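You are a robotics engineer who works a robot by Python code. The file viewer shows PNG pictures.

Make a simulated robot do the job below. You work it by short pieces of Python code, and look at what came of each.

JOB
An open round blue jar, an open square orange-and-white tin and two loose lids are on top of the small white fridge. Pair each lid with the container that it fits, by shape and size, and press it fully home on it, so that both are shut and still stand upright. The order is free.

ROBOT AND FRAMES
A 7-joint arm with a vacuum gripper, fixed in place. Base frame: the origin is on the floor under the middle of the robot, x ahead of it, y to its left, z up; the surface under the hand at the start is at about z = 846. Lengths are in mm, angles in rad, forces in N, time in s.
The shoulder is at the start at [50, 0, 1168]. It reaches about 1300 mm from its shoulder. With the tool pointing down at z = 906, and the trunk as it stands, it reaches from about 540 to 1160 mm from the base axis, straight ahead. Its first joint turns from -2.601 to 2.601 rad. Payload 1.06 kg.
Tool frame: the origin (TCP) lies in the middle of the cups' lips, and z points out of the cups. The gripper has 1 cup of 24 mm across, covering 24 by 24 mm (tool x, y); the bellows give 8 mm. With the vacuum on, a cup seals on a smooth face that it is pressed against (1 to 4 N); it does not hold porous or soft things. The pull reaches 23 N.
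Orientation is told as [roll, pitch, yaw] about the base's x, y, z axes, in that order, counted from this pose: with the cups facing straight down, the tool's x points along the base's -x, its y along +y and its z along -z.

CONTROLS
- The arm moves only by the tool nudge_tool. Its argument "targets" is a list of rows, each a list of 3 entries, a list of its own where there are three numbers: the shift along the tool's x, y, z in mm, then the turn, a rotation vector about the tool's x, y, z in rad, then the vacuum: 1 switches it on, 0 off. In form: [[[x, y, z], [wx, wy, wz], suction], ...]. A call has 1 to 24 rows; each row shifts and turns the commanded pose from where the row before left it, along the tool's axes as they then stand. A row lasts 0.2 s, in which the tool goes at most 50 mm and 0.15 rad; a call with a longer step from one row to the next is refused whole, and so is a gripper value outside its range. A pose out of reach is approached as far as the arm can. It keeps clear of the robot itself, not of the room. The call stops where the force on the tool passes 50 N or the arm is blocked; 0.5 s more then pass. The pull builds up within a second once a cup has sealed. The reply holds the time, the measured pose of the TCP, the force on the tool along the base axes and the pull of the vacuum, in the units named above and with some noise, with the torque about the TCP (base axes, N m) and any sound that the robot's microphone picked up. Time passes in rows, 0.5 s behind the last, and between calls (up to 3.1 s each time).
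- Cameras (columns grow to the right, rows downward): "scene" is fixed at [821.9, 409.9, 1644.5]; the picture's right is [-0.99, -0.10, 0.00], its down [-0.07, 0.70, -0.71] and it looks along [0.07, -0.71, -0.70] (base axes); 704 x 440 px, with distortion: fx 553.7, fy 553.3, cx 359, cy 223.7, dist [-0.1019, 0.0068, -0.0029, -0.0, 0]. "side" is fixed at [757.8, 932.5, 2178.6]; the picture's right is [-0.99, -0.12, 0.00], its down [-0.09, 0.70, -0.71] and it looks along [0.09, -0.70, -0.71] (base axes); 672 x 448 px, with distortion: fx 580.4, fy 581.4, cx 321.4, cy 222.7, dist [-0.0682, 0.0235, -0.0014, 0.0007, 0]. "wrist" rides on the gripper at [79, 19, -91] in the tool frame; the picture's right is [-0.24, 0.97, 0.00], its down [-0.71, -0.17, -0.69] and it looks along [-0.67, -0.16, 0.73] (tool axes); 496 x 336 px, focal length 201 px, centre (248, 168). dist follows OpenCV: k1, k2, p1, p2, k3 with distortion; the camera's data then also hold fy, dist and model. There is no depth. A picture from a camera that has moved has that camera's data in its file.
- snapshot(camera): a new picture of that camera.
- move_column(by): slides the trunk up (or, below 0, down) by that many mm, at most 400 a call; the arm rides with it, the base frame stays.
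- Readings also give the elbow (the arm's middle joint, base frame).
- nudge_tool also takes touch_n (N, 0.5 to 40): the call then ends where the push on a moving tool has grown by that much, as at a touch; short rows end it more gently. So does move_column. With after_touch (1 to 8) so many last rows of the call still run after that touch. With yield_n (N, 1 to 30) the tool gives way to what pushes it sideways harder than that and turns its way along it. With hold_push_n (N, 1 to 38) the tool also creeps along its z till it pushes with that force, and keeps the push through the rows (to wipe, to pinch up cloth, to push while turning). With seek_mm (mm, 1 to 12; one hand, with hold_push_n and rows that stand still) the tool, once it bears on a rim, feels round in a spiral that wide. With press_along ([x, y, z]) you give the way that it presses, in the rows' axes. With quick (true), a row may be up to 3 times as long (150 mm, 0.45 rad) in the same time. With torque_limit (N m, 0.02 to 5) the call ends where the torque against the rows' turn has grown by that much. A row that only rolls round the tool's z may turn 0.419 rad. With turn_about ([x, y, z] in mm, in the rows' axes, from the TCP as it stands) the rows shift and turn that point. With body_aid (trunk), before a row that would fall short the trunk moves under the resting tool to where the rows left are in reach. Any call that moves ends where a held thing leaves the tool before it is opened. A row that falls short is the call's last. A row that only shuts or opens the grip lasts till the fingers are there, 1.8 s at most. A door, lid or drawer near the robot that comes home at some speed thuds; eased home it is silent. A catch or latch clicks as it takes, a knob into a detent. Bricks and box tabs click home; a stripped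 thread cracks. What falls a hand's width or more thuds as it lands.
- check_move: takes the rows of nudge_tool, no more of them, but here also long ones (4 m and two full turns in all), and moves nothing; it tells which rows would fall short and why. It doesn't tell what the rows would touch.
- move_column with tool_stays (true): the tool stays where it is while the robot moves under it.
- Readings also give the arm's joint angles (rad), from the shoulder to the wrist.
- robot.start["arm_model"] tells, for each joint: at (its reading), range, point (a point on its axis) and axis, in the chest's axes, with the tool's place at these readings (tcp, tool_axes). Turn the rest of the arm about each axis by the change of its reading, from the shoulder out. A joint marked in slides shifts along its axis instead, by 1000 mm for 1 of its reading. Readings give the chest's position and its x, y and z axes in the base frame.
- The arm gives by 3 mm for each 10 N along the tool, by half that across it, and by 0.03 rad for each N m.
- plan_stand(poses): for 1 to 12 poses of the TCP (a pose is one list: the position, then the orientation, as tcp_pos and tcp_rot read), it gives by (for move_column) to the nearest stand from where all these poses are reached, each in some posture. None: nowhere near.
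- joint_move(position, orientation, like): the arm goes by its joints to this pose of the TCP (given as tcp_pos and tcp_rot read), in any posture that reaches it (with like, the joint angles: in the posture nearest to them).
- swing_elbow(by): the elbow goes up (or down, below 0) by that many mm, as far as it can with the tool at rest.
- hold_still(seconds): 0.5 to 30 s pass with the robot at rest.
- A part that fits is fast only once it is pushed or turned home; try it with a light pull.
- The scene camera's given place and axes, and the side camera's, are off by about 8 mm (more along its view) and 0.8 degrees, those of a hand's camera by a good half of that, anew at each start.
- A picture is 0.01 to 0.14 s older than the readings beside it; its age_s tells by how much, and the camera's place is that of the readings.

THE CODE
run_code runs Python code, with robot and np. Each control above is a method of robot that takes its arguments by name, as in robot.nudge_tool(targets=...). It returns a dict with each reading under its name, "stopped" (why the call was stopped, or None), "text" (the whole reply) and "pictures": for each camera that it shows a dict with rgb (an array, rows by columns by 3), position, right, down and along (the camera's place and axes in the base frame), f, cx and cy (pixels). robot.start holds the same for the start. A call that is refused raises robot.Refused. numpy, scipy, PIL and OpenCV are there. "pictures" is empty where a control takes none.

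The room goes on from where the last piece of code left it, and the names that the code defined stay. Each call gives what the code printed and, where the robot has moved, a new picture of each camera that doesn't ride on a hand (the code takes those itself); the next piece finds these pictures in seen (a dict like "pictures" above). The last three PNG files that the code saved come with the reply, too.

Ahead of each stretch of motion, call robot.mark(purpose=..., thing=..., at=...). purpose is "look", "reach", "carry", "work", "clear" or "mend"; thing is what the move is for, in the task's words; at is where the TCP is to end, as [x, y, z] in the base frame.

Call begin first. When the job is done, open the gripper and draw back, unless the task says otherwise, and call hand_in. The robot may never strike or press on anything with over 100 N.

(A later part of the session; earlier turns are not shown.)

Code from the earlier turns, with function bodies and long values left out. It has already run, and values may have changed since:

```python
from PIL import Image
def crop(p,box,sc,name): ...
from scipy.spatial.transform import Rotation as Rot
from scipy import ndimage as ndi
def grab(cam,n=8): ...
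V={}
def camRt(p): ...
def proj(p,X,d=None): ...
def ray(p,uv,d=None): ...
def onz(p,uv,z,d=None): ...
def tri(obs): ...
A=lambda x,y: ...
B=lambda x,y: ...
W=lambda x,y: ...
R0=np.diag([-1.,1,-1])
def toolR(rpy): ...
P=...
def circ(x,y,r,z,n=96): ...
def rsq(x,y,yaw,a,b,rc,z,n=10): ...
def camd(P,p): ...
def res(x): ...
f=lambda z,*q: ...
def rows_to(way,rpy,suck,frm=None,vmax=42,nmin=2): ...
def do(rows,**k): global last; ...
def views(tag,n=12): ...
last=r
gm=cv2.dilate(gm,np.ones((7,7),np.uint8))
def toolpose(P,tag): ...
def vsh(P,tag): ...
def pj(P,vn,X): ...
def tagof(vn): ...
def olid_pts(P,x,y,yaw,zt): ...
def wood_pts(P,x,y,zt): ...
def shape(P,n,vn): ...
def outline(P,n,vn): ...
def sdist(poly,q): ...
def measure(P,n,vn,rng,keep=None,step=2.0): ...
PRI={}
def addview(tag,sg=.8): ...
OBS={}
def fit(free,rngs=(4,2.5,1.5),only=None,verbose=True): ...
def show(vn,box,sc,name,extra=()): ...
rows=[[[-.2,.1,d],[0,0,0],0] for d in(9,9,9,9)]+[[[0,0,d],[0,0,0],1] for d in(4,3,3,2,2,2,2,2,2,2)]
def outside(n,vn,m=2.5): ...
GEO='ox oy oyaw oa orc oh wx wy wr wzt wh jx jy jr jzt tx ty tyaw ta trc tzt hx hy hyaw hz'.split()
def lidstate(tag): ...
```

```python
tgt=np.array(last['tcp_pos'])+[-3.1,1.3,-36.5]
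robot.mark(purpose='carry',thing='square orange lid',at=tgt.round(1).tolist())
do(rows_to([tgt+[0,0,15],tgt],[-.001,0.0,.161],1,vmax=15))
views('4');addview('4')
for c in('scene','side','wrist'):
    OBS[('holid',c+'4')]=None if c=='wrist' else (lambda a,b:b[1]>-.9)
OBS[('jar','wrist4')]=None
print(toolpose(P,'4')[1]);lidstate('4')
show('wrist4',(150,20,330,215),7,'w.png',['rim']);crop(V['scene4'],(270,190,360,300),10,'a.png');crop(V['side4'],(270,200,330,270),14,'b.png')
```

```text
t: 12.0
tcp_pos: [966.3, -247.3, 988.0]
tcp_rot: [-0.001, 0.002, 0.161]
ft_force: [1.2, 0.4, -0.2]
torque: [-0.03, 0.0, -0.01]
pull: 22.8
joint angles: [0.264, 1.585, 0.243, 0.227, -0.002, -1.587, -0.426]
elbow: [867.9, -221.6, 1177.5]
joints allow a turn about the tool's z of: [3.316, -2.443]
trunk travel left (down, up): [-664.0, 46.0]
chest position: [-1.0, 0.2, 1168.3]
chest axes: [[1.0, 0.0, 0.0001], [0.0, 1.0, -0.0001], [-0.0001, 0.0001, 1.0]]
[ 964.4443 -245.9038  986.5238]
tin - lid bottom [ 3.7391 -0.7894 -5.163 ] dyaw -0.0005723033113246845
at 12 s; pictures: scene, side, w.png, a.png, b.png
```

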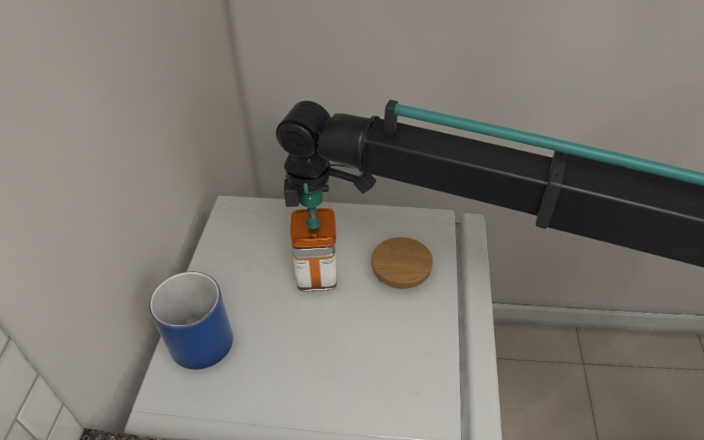

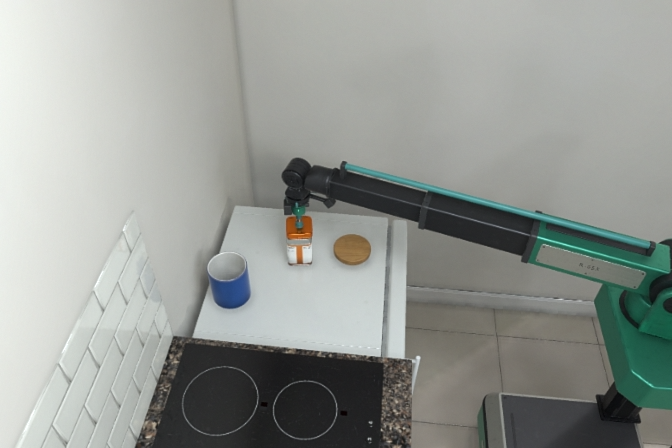

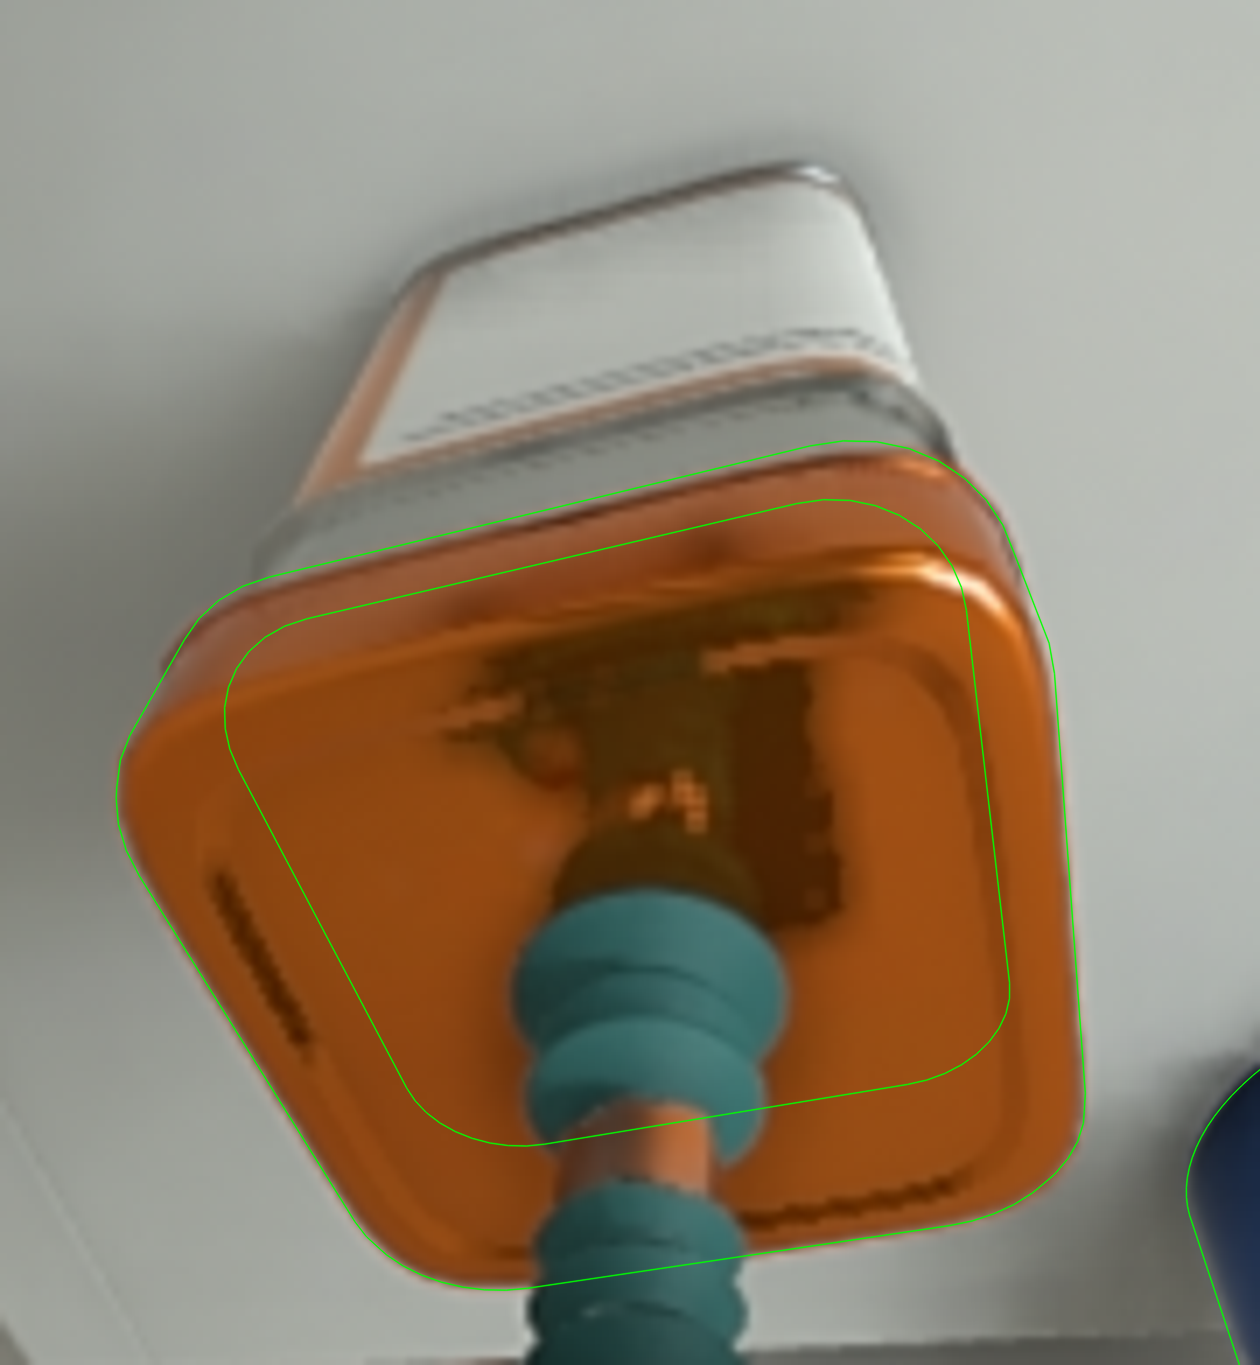

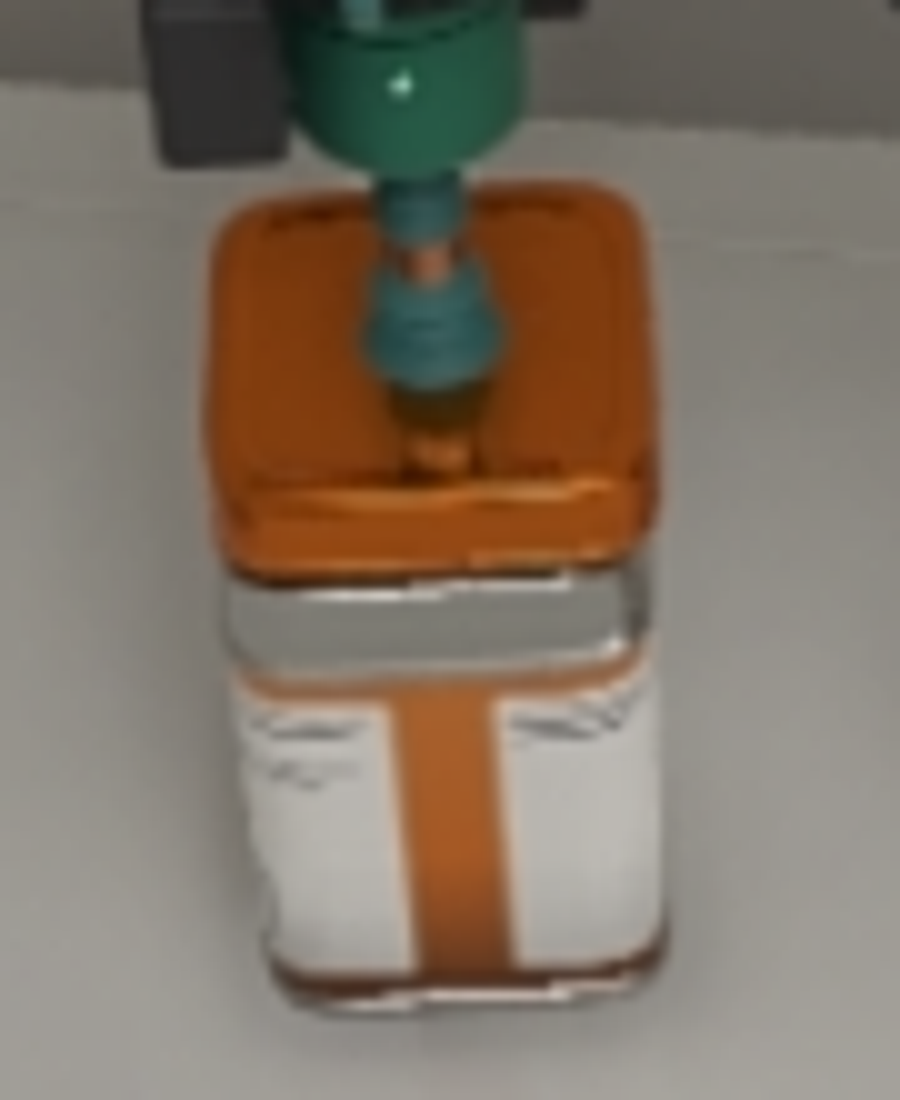

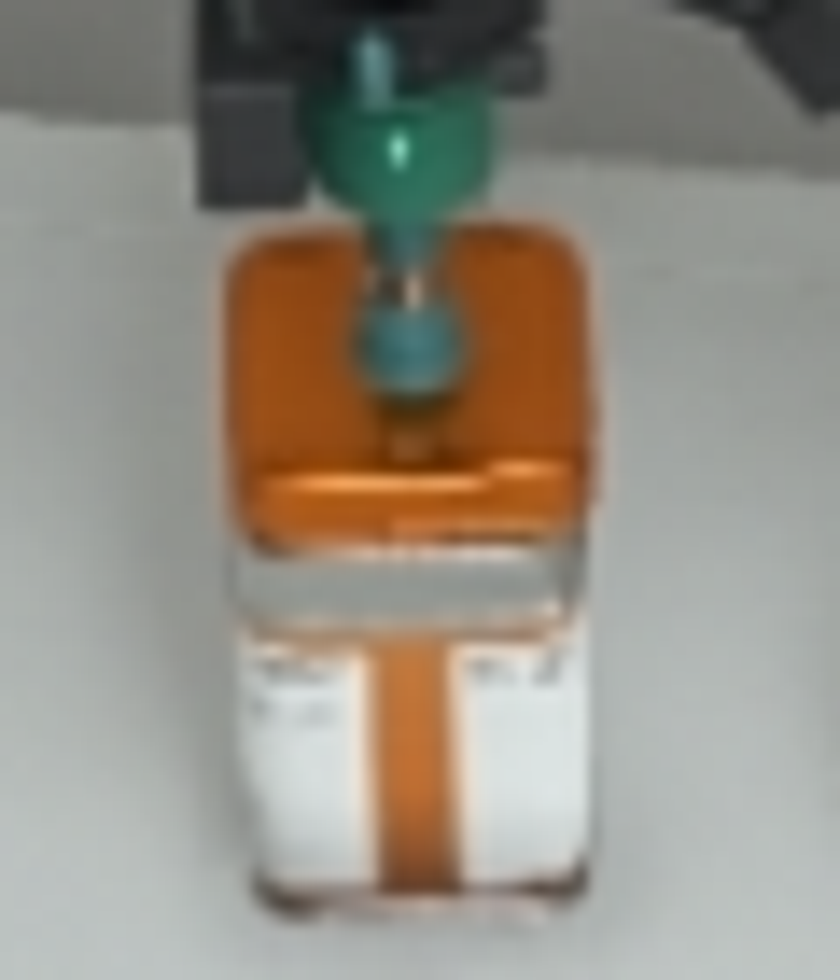

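```python
_shape0=shape
def shape(P,n,vn):
    if n=='tbase': return rsq(P['tx'],P['ty'],P['tyaw'],P['tba'],P['tba'],P['trc']+P['tba']-P['ta'],P['z0']+1)
    return _shape0(P,n,vn)
def measure(P,n,vn,rng,keep=None,step=2.0):
    po=outline(P,n,vn);c=np.vstack([po,po[:1]]);L=np.r_[0,np.cumsum(np.linalg.norm(np.diff(c,axis=0),axis=1))]
    ss=np.arange(0,L[-1],step);at=lambda s_:np.c_[np.interp(s_%L[-1],L,c[:,0]),np.interp(s_%L[-1],L,c[:,1])]
    q=at(ss);tg=at(ss+.7)-at(ss-.7);tg/=np.linalg.norm(tg,axis=1)[:,None];nn=np.c_[tg[:,1],-tg[:,0]]
    img=V[vn]['img'];H,Wd=img.shape[:2];out=[]
    if 'sp' not in V[vn]:
        Y=img@[.299,.587,.114];V[vn]['sp']=[ndi.spline_filter(a) for a in(Y,(img[...,0]-Y)*.7,(img[...,2]-Y)*.7)]
    ts=np.arange(-rng-.5,rng+.51,.1)
    for a,b,t_ in zip(q,nn,tg):
        if not(3<a[0]<Wd-4 and 3<a[1]<H-4): continue
        if V[vn]['cam']=='wrist' and n!='cup' and gm[int(a[1]),int(a[0])]: continue
        if keep and not keep(a,b): continue
        xy=a+ts[:,None]*b
        pr=np.array([np.mean([ndi.map_coordinates(ch,[(xy+k*t_)[:,1],(xy+k*t_)[:,0]],order=3,prefilter=False,mode='mirror') for k in(-.7,0,.7)],0) for ch in V[vn]['sp']])
        dd=pr[:,10:]-pr[:,:-10]
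        g=dd[0] if n in('rim','tbase') else np.linalg.norm(dd,axis=0)
        if n in('olid','wood','holid','hwood'): g=g*((dd[2]-dd[1])>3)
        if n=='jar':
            if pr[2,0]-pr[2,-1]<6 or pr[0,-1]<pr[0,0]+15: continue
        if n=='jin': g=pr[0,5:-5]-max(pr[0,0],pr[0,-1])+4
        i=g.argmax()
        if i in(0,len(g)-1) or g[i]<10: continue
        out.append(a+ts[i+5]*b)
    return np.array(out).reshape(-1,2)
P.update(tba=37,jri=53.5,jzt=972)
for t in'01234':
    OBS[('tbase','wrist'+t)]=lambda a,b:b[1]<-.6
    for a in'xyz': PRI[f'v{t}{a}']=(0,1.3)
P['v4x']=2.5
for vn in('scene0','side0','wrist0','wrist3','wrist4'): OBS[('jin',vn)]=None
GEO+=['tba','jri']
fit(list(PRI)+GEO,(2.5,2,1.5))
for t in '01234':
    Rt,tp=toolpose(P,t);print(t,'true-reading',tp-V['wrist'+t]['rd']['tcp_pos'],'true-cam',vsh(P,t))
lidstate('3');lidstate('4')
show('wrist4',(150,20,450,290),5,'w.png',['rim']);show('scene4',(270,190,360,300),10,'a.png',['rim']);show('wrist3',(150,20,450,290),5,'b.png')
```

```text
scene0=-0.56±2.23, scene1=-1.48±1.73, scene2=-8.53±2.46, scene3=-0.0038±0.0018, scene4=0.0006±0.0024, scene5=0.0034±0.0021, side0=-1.98±3.95, side1=4.65±3.58, side2=-4.14±4.50, side3=0.0077±0.0021, side4=0.0040±0.0024, side5=0.0055±0.0023, wrist0=4.33±0.28, wrist1=2.38±0.24, wrist2=-4.75±0.67, wrist3=0.0105±0.0011, wrist4=-0.0054±0.0019, wrist5=-0.0027±0.0020, z0=848.32±0.79, oe=2.85±0.62, je=1.95±0.55, cr=12.15±0.12, bscene=-0.14±0.07, bside=-0.13±0.06, bwrist=-0.20±0.06, v0x=1.16±0.83, v0y=1.95±0.82, v0z=0.34±0.70, v1x=-0.36±0.63, v1y=0.19±0.64, v1z=-0.12±0.60, v2x=-0.23±0.65, v2y=0.99±0.64, v2z=0.25±0.65, v3x=0.87±0.68, v3y=0.46±0.69, v3z=-0.09±0.61, hrx=-0.0019±0.0024, hry=0.0014±0.0025, v4x=1.75±0.68, v4y=-0.17±0.69, v4z=0.95±0.59, ox=810.67±0.71, oy=-79.14±0.66, oyaw=-0.0009±0.0035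, oa=38.45±0.15, orc=15.08±0.21, oh=19.03±0.35, wx=810.53±0.72, wy=-279.74±0.71, wr=57.60±0.23, wzt=876.63±0.76, wh=17.10±0.41, jx=1144.24±1.09, jy=-79.08±1.02, jr=55.17±0.19, jzt=971.52±0.84, tx=969.01±0.77, ty=-246.59±0.72, tyaw=0.1613±0.0048, ta=35.66±0.19, trc=13.18±0.47, tzt=962.76±0.73, hx=1.28±0.36, hy=-0.62±0.20, hyaw=0.0022±0.0036, hz=0.42±0.61, tba=37.81±0.31, jri=52.11±0.20
olid/scene0 n80 0.03 0.15; wood/scene0 n90 0.05 0.15; jar/scene0 n77 -0.06 0.14; rim/scene0 n65 0.03 0.17; olid/side0 n49 0.03 0.16; wood/side0 n55 0.04 0.06; jar/side0 n45 -0.06 0.07; rim/side0 n39 -0.17 0.27; olid/wrist0 n86 -0.00 0.10; wood/wrist0 n81 -0.09 0.11; jar/wrist0 n69 -0.11 0.11; rim/wrist0 n50 -0.01 0.15; olid/wrist1 n151 0.00 0.10; wood/wrist1 n69 -0.10 0.10; rim/wrist1 n87 -0.11 0.11; jar/wrist1 n48 -0.15 0.15; cup/wrist0 n32 0.10 0.21; cup/scene0 n11 0.07 0.16; cup/side0 n6 -0.01 0.05; cup/scene1 n13 0.26 0.26; cup/side1 n8 0.13 0.13; olid/wrist2 n190 -0.01 0.15; wood/wrist2 n53 0.11 0.11; jar/wrist2 n35 0.10 0.31; holid/scene3 n60 -0.06 0.16; holid/side3 n35 0.03 0.16; holid/wrist3 n190 0.10 0.30; rim/wrist3 n62 0.03 0.17; jar/wrist3 n96 0.01 0.10; holid/scene4 n60 0.09 0.24; holid/side4 n34 0.03 0.10; holid/wrist4 n191 -0.09 0.21; jar/wrist4 n118 0.10 0.11; tbase/wrist0 n14 -0.36 0.36; tbase/wrist1 n36 0.10 0.10; tbase/wrist2 n31 0.09 0.11; tbase/wrist3 n30 0.08 0.10; tbase/wrist4 n33 -0.12 0.12; jin/scene0 n95 -0.06 0.07; jin/side0 n45 -0.08 0.12; jin/wrist0 n39 0.20 0.29; jin/wrist3 n98 0.08 0.18; jin/wrist4 n82 0.01 0.17
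0 true-reading [ 0.0022  0.7388 -0.1166] true-cam [1.1586 1.9467 0.3437]
1 true-reading [ 0.5167  1.3576 -1.6409] true-cam [-0.3578  0.1857 -0.1245]
2 true-reading [ 0.2654  1.3393 -0.8799] true-cam [-0.2254  0.9912  0.251 ]
3 true-reading [ 1.3108  0.1668 -0.9718] true-cam [ 0.869   0.4587 -0.0882]
4 true-reading [-0.1037  1.2244 -0.5253] true-cam [ 1.7521 -0.1719  0.951 ]
tin - lid bottom [ -3.6145   1.2552 -41.4661] dyaw -0.004117000065167853
tin - lid bottom [ 1.5205 -0.1103 -6.1111] dyaw -0.004783433235752338
at 12 s; pictures: w.png, a.png, b.png
```

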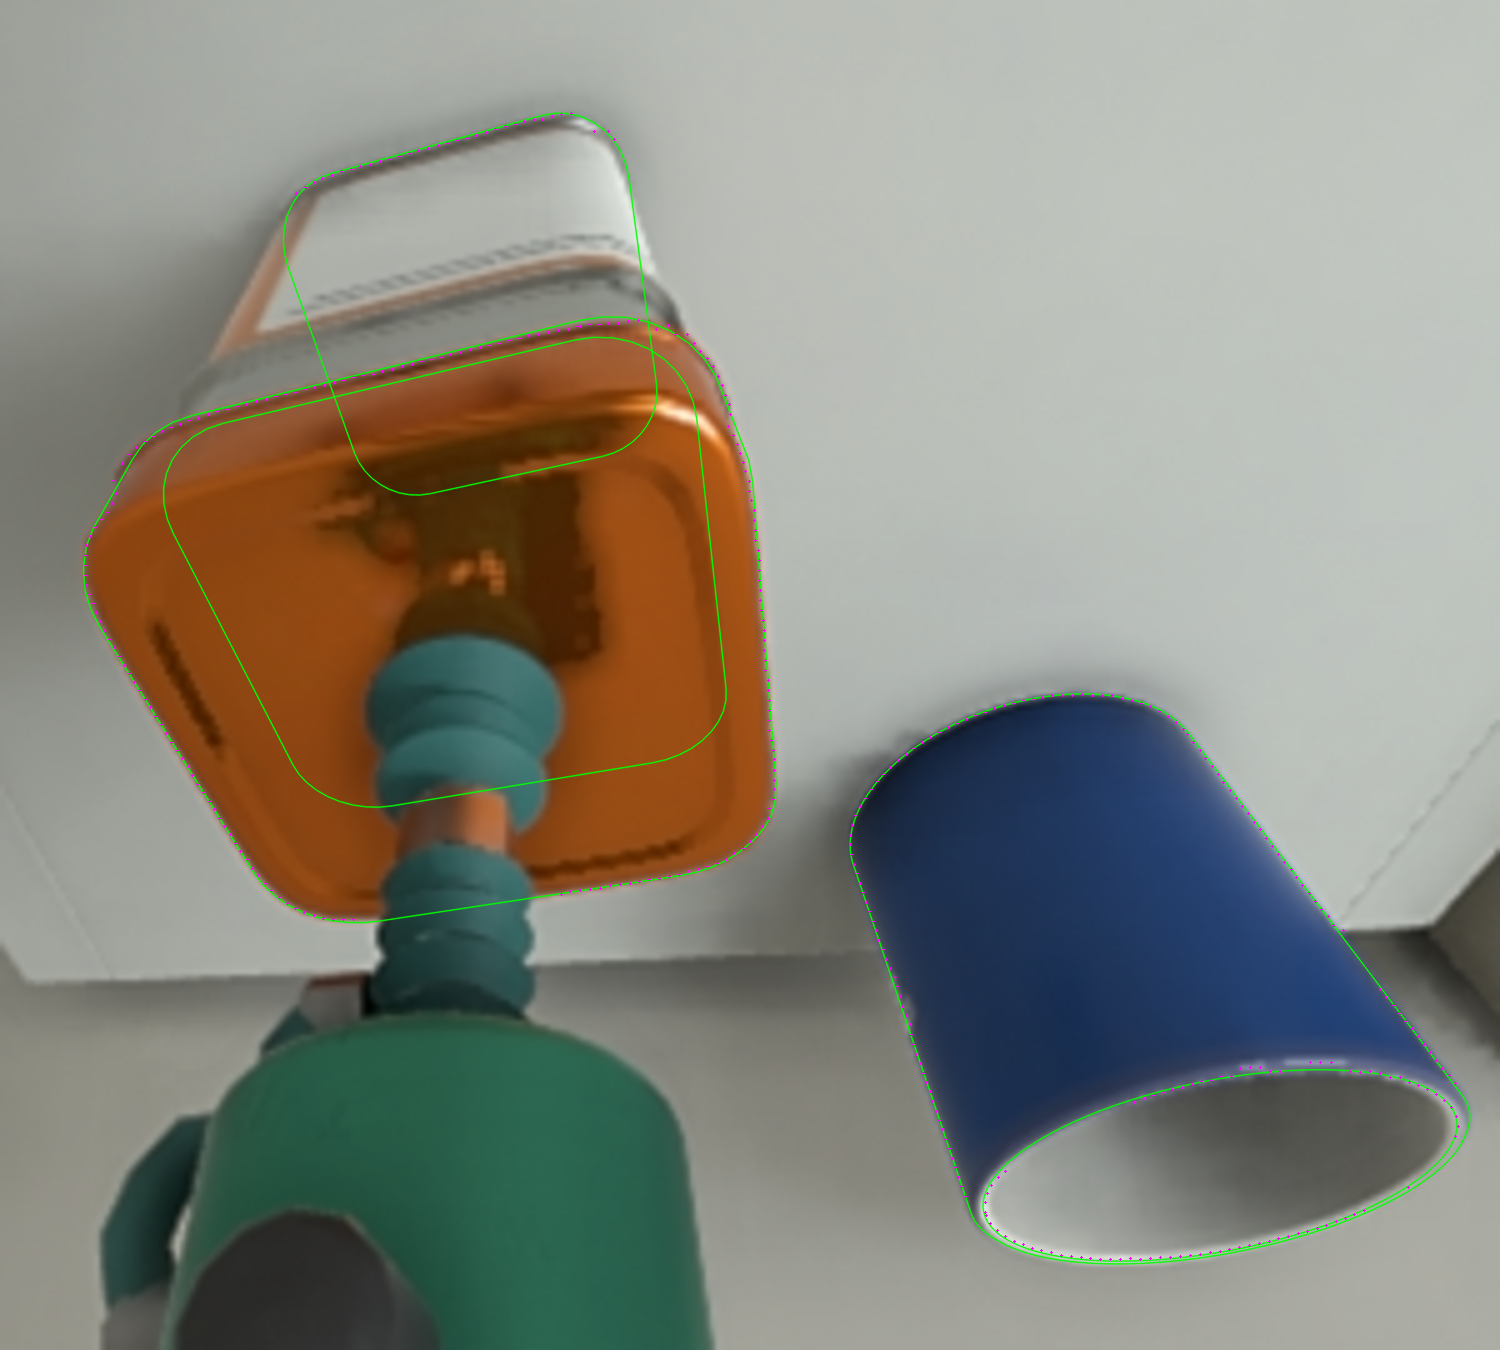

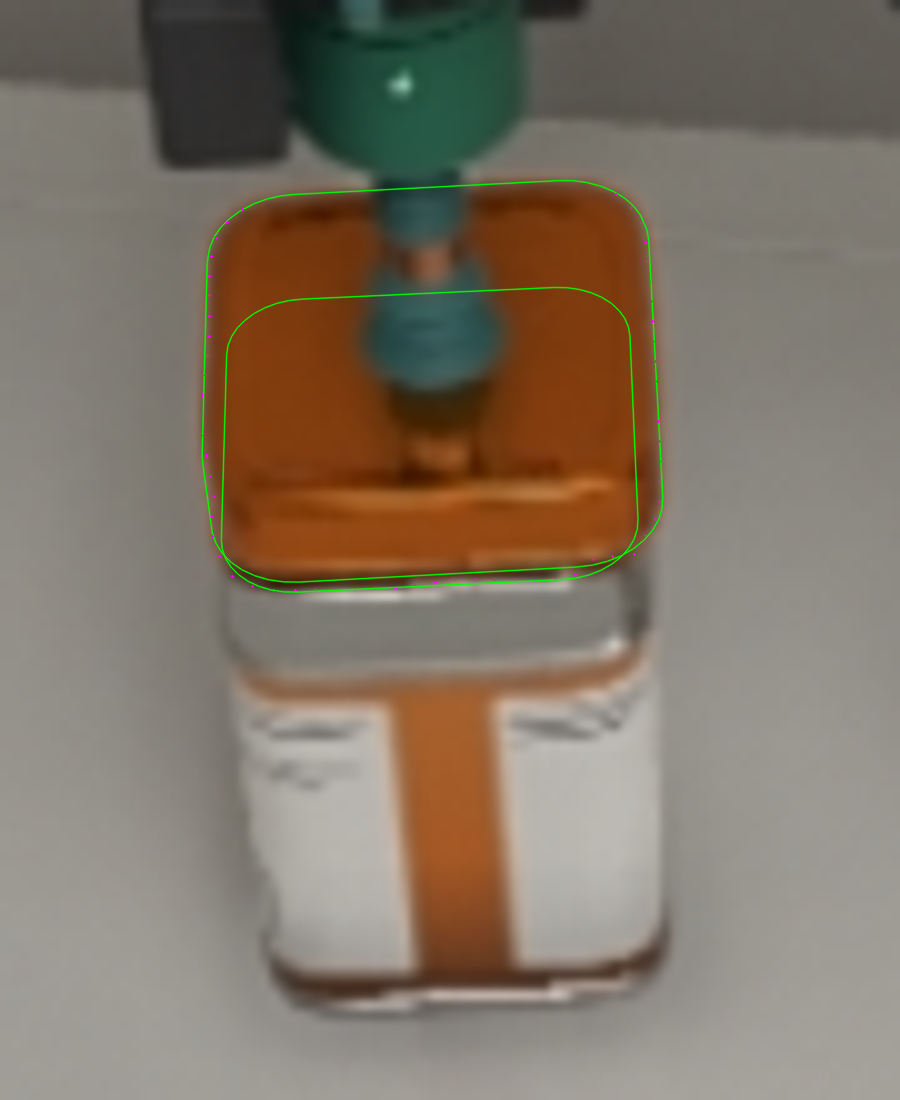

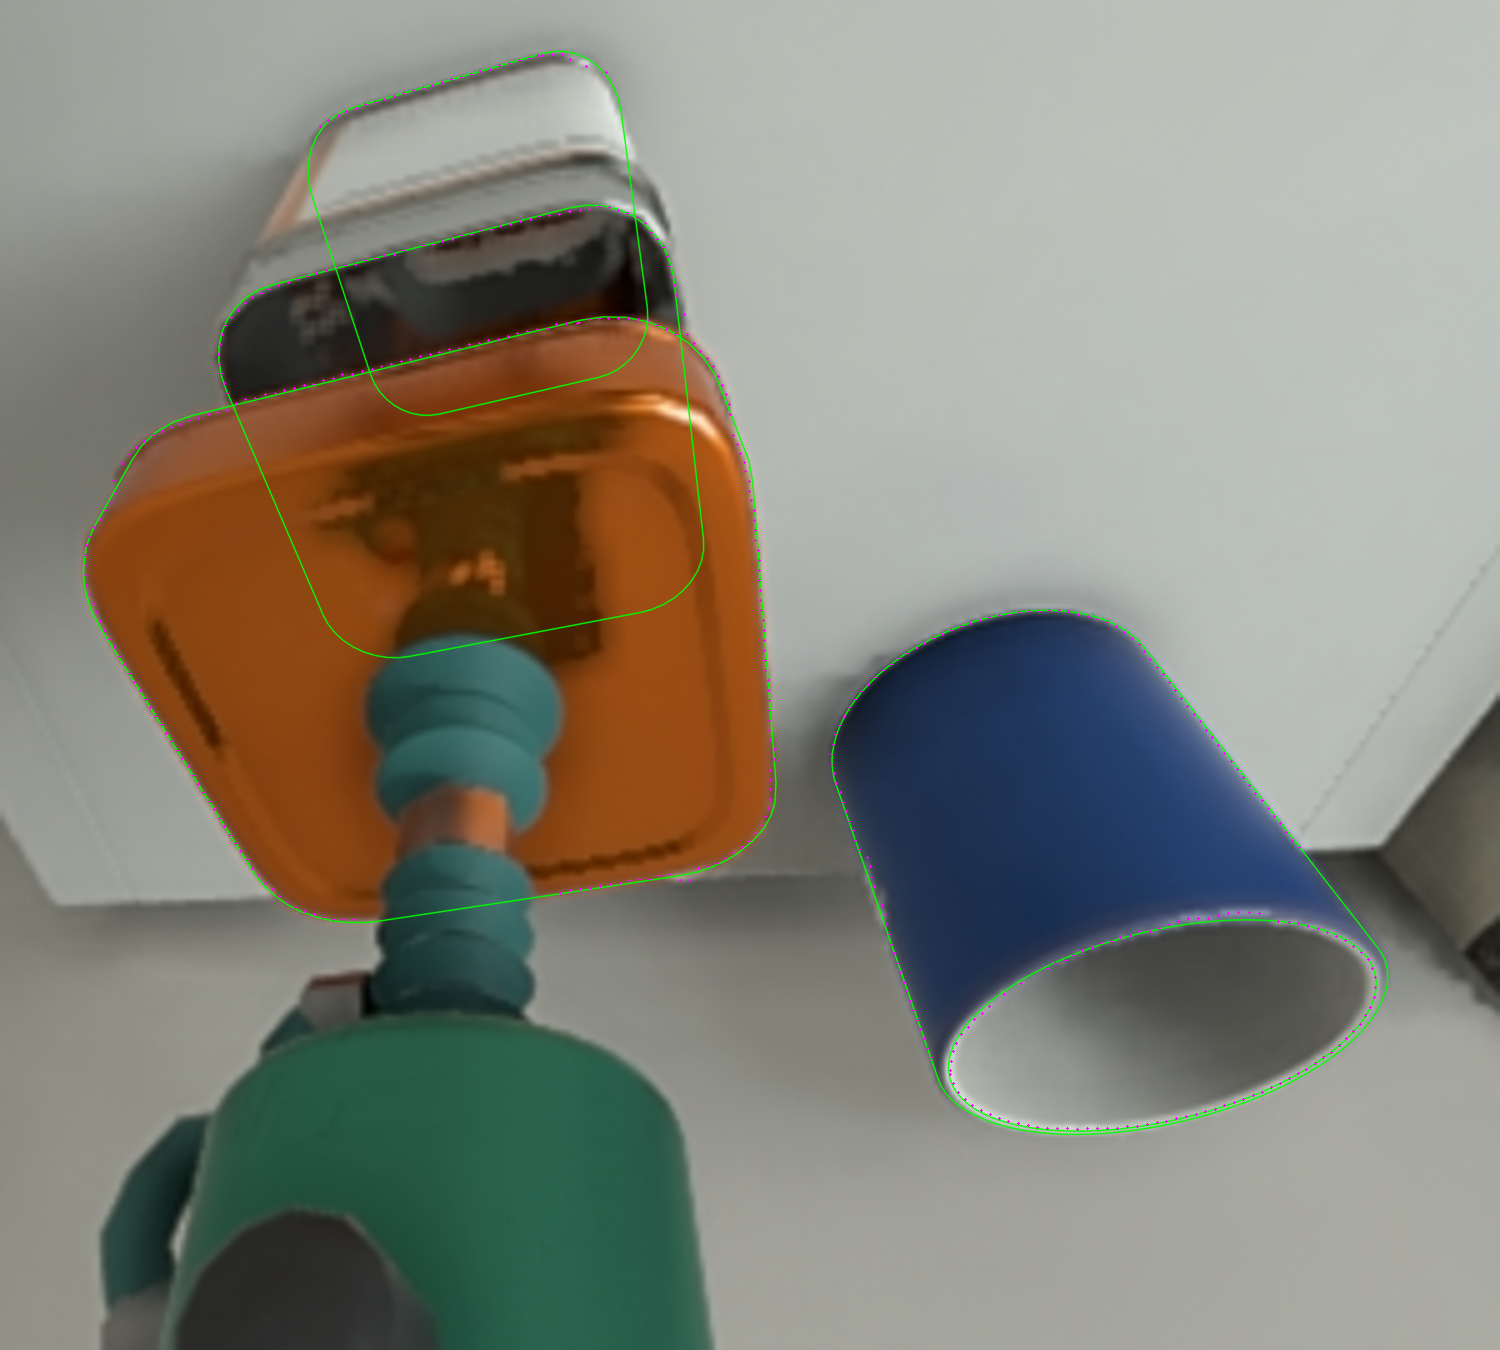

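```python
def rel(d,suck,w=(0,0,0)):
    return [(toolR(last['tcp_rot']).T@np.array(d,float)).tolist(),list(w),suck]
robot.mark(purpose='carry',thing='square orange lid',at=[967.3,-247.3,975])
do([rel([1.0,-.1,-2],1,(0,0,.002))]+[rel([0,0,-1.5],1)]*14,touch_n=6)
views('5');addview('5',1.3)
crop(V['wrist5'],(150,20,330,215),6,'w.png');crop(V['scene5'],(270,190,360,300),9,'a.png')
```

```text
t: 15.1
tcp_pos: [966.8, -247.2, 967.3]
tcp_rot: [-0.001, 0.002, 0.161]
ft_force: [0.9, -0.1, 4.9]
torque: [0.03, -0.04, 0.0]
pull: 23.4
joint angles: [0.262, 1.562, 0.243, 0.227, -0.002, -1.564, -0.424]
elbow: [871.9, -217.1, 1159.0]
joints allow a turn about the tool's z of: [3.316, -2.443]
trunk travel left (down, up): [-664.0, 46.0]
chest position: [-1.2, 0.2, 1168.3]
chest axes: [[1.0, 0.0, 0.0003], [0.0, 1.0, -0.0001], [-0.0003, 0.0001, 1.0]]
at 15 s; pictures: scene, side, w.png, a.png
```

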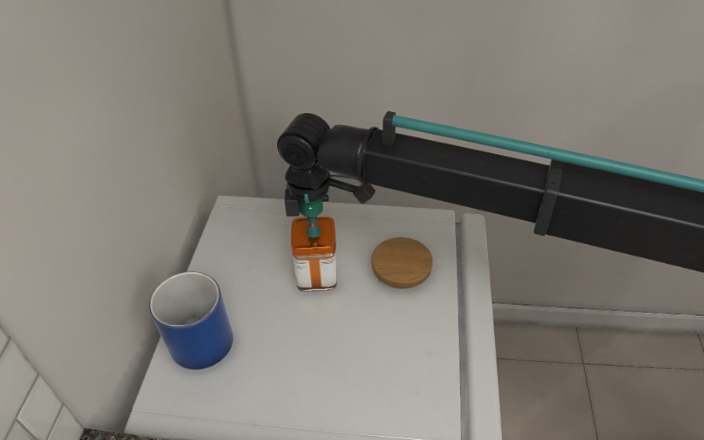

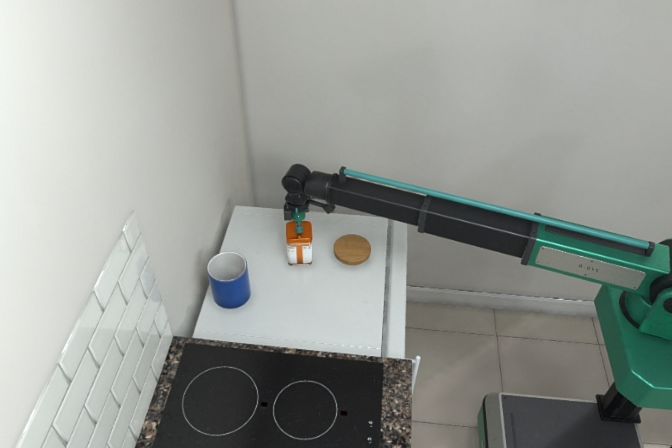

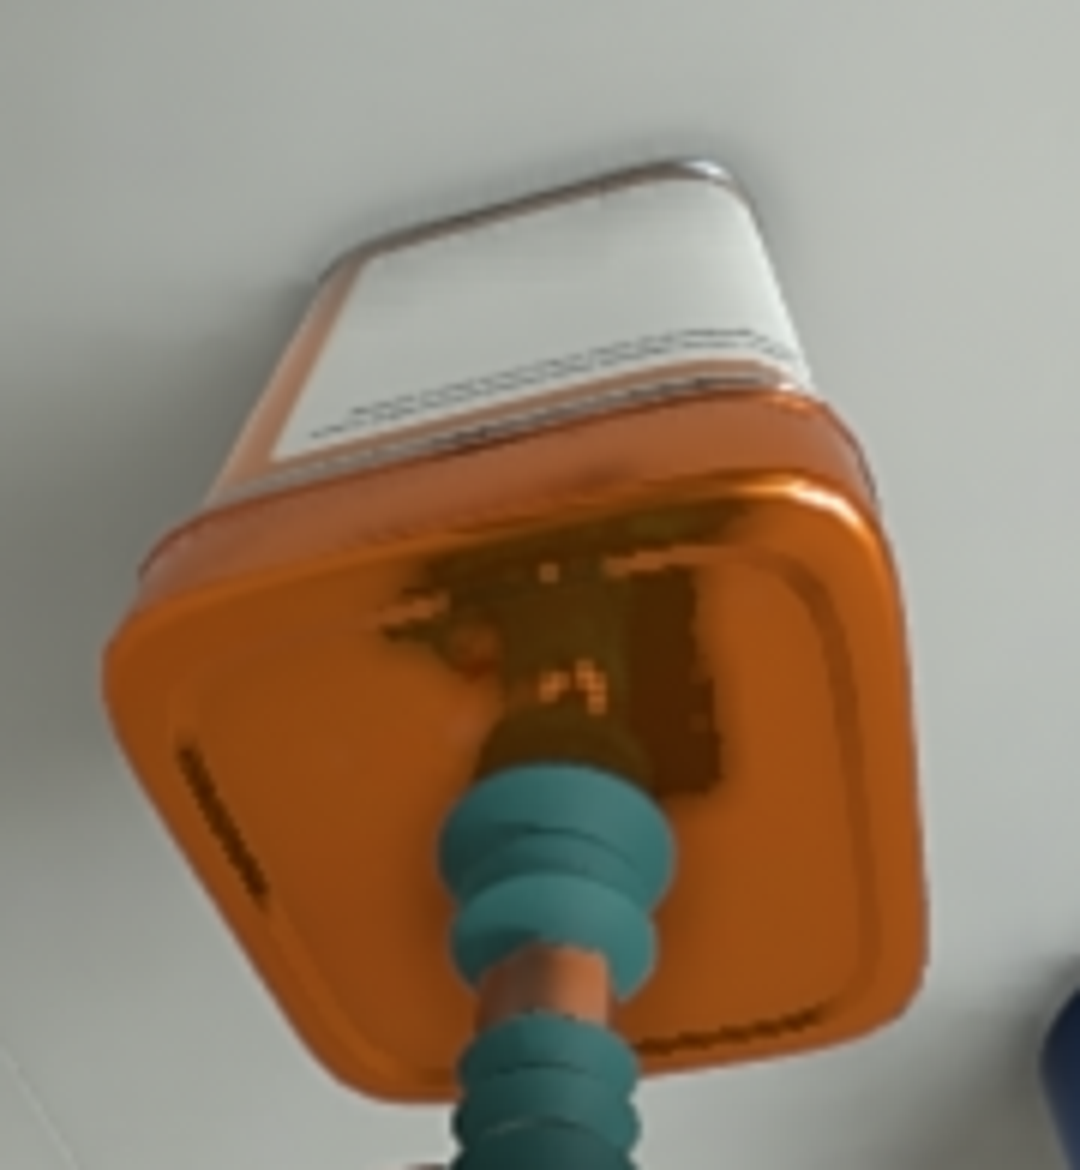

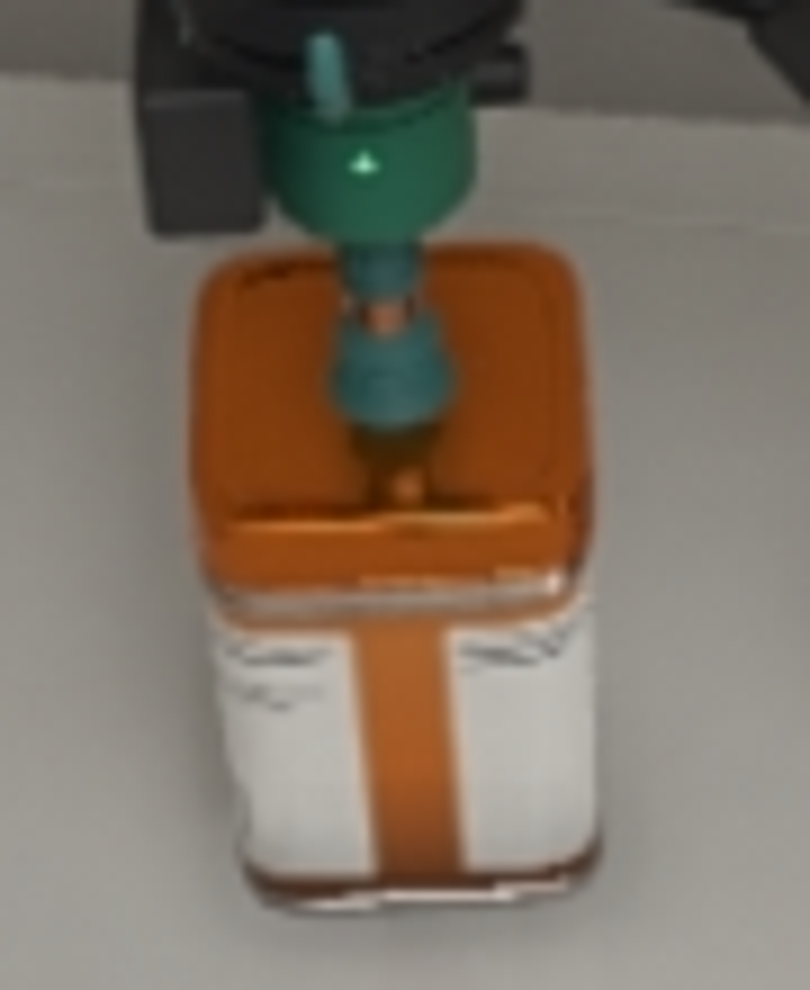

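```python
robot.mark(purpose='work',thing='square orange lid',at=[966.8,-247.2,963])
do([rel([0,0,-1.2],1)]*13,touch_n=30)
views('6');addview('6',1.3)
crop(V['wrist6'],(150,20,330,215),6,'w.png');crop(V['scene6'],(270,190,360,300),9,'a.png')
```

```text
t: 18.0
tcp_pos: [966.8, -246.8, 959.2]
tcp_rot: [-0.001, 0.0, 0.162]
ft_force: [2.8, -0.6, 20.4]
torque: [0.01, -0.02, -0.03]
pull: 23.3
joint angles: [0.262, 1.552, 0.243, 0.229, -0.002, -1.552, -0.424]
elbow: [872.5, -223.0, 1151.3]
joints allow a turn about the tool's z of: [3.316, -2.443]
trunk travel left (down, up): [-664.0, 46.0]
chest position: [-1.9, 0.8, 1169.4]
chest axes: [[1.0, 0.0, 0.0017], [0.0, 1.0, -0.0004], [-0.0017, 0.0004, 1.0]]
heard: snap
at 18 s; pictures: scene, side, w.png, a.png
```

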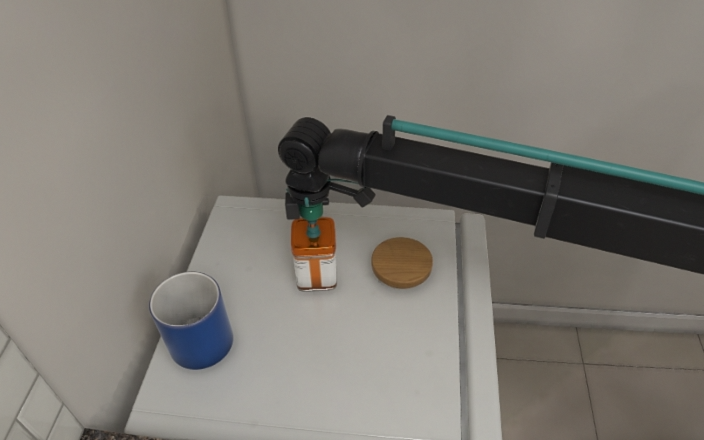

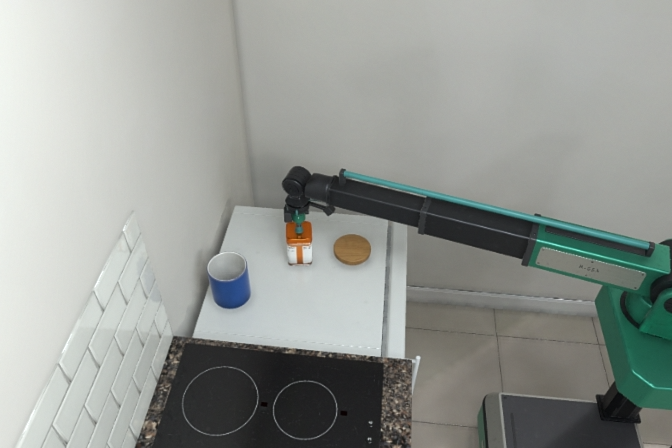

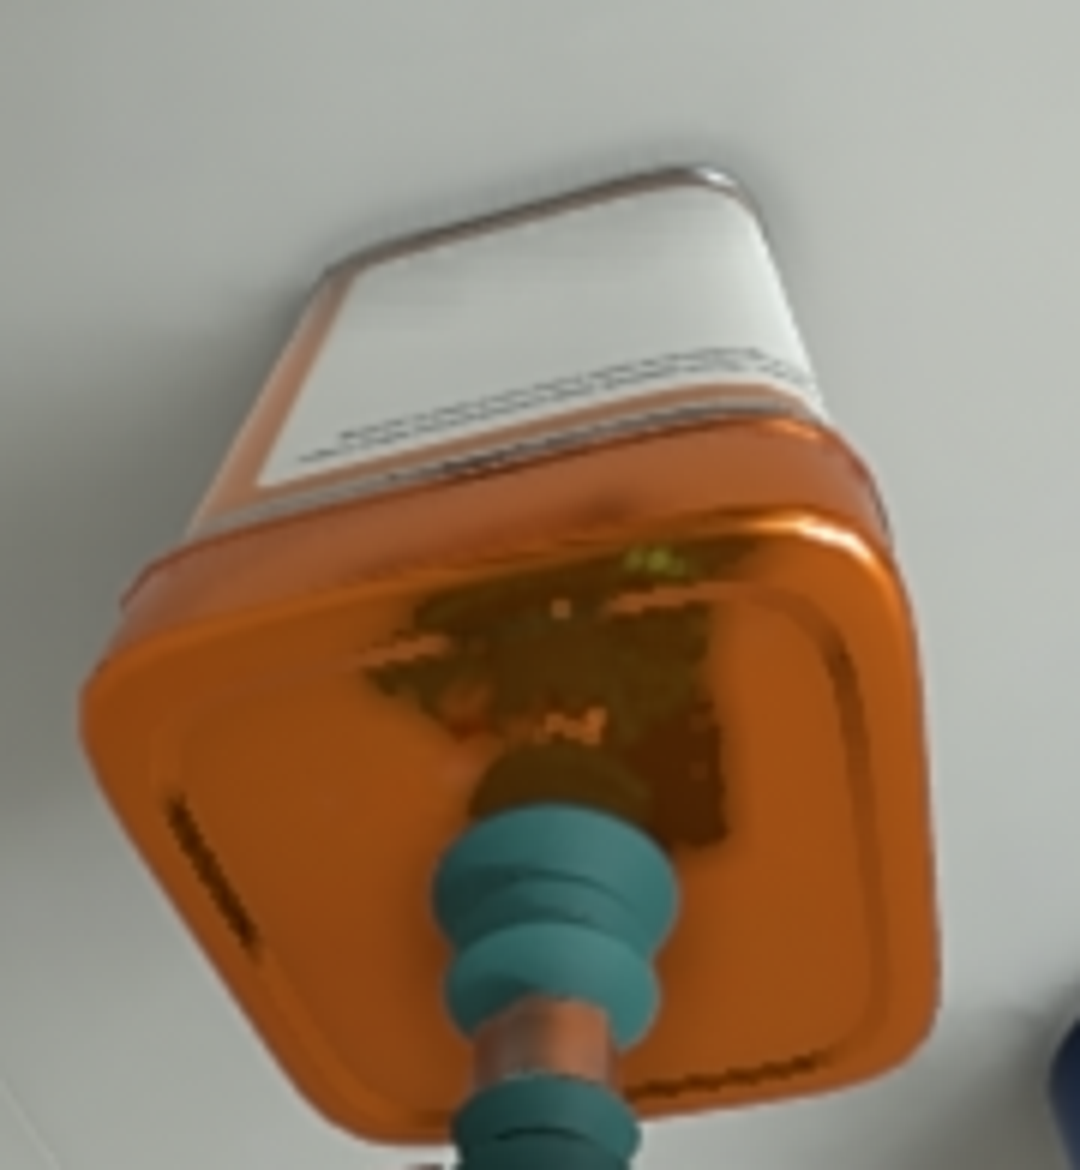

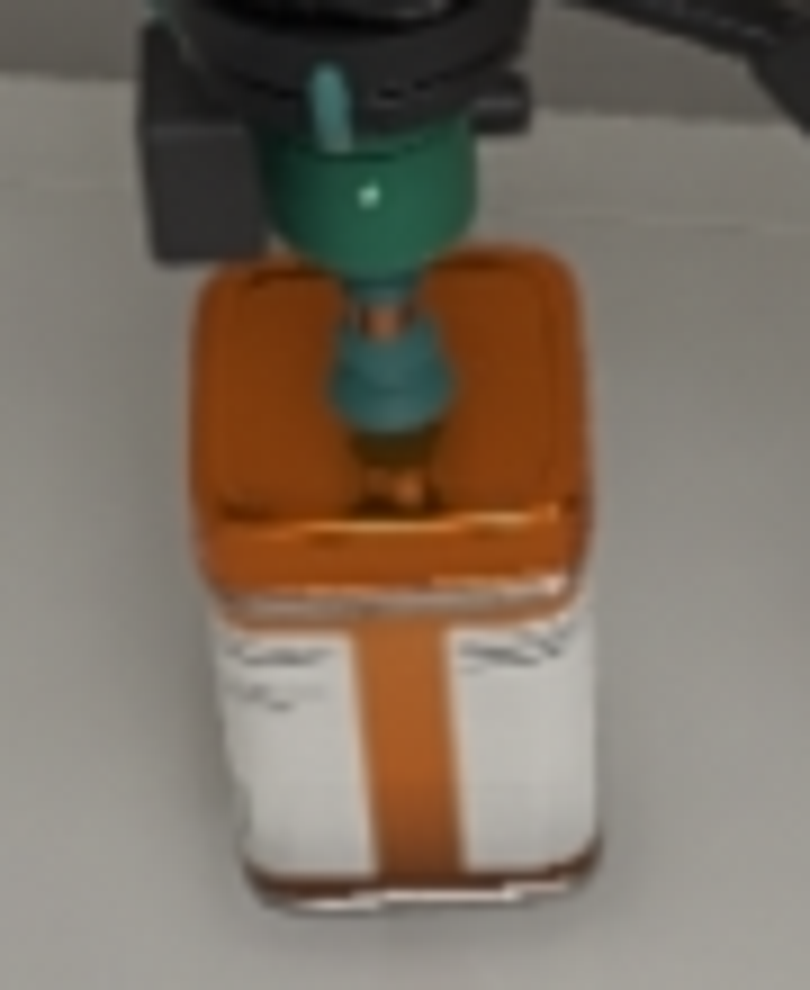

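```python
robot.mark(purpose='work',thing='square orange lid',at=[966.8,-247,958])
do([rel([0,0,-1.5],1)]*3,touch_n=12)
views('7');addview('7',1.3)
robot.mark(purpose='work',thing='square orange lid',at=[966.8,-247,971])
do([rel([0,0,d],1) for d in(3,5,5,5,3,2,1.5,1)])
views('8');addview('8',1.3)
def strip(tags,cam,box,sc,name):
    Image.fromarray(np.hstack([np.array(Image.fromarray(V[cam+t]['rgb']).crop(box).resize(((box[2]-box[0])*sc,(box[3]-box[1])*sc),Image.BICUBIC)) for t in tags])).save(name)
strip('5678','scene',(286,200,344,300),7,'a.png');strip('78','wrist',(150,20,330,215),4,'w.png')
```

```text
t: 18.8
tcp_pos: [966.7, -246.8, 957.8]
tcp_rot: [-0.001, 0.0, 0.162]
ft_force: [3.1, -2.0, 25.5]
torque: [0.01, 0.08, -0.01]
pull: 22.9
joint angles: [0.262, 1.55, 0.243, 0.229, -0.002, -1.548, -0.424]
elbow: [870.8, -219.8, 1150.4]
joints allow a turn about the tool's z of: [3.316, -2.443]
trunk travel left (down, up): [-664.0, 46.0]
chest position: [-2.7, 0.8, 1167.8]
chest axes: [[1.0, -0.0001, 0.0021], [0.0001, 1.0, -0.0007], [-0.0021, 0.0007, 1.0]]
t: 21.0
tcp_pos: [966.7, -246.6, 969.3]
tcp_rot: [-0.001, 0.003, 0.163]
ft_force: [-0.3, 0.1, -2.0]
torque: [-0.04, -0.02, 0.0]
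pull: 22.9
joint angles: [0.262, 1.564, 0.243, 0.227, -0.002, -1.567, -0.424]
elbow: [871.5, -219.6, 1161.9]
joints allow a turn about the tool's z of: [3.316, -2.443]
trunk travel left (down, up): [-664.0, 46.0]
chest position: [0.6, 0.2, 1168.6]
chest axes: [[1.0, 0.0, -0.0002], [0.0, 1.0, 0.0], [0.0002, 0.0, 1.0]]
at 21 s; pictures: scene, side, a.png, w.png
```

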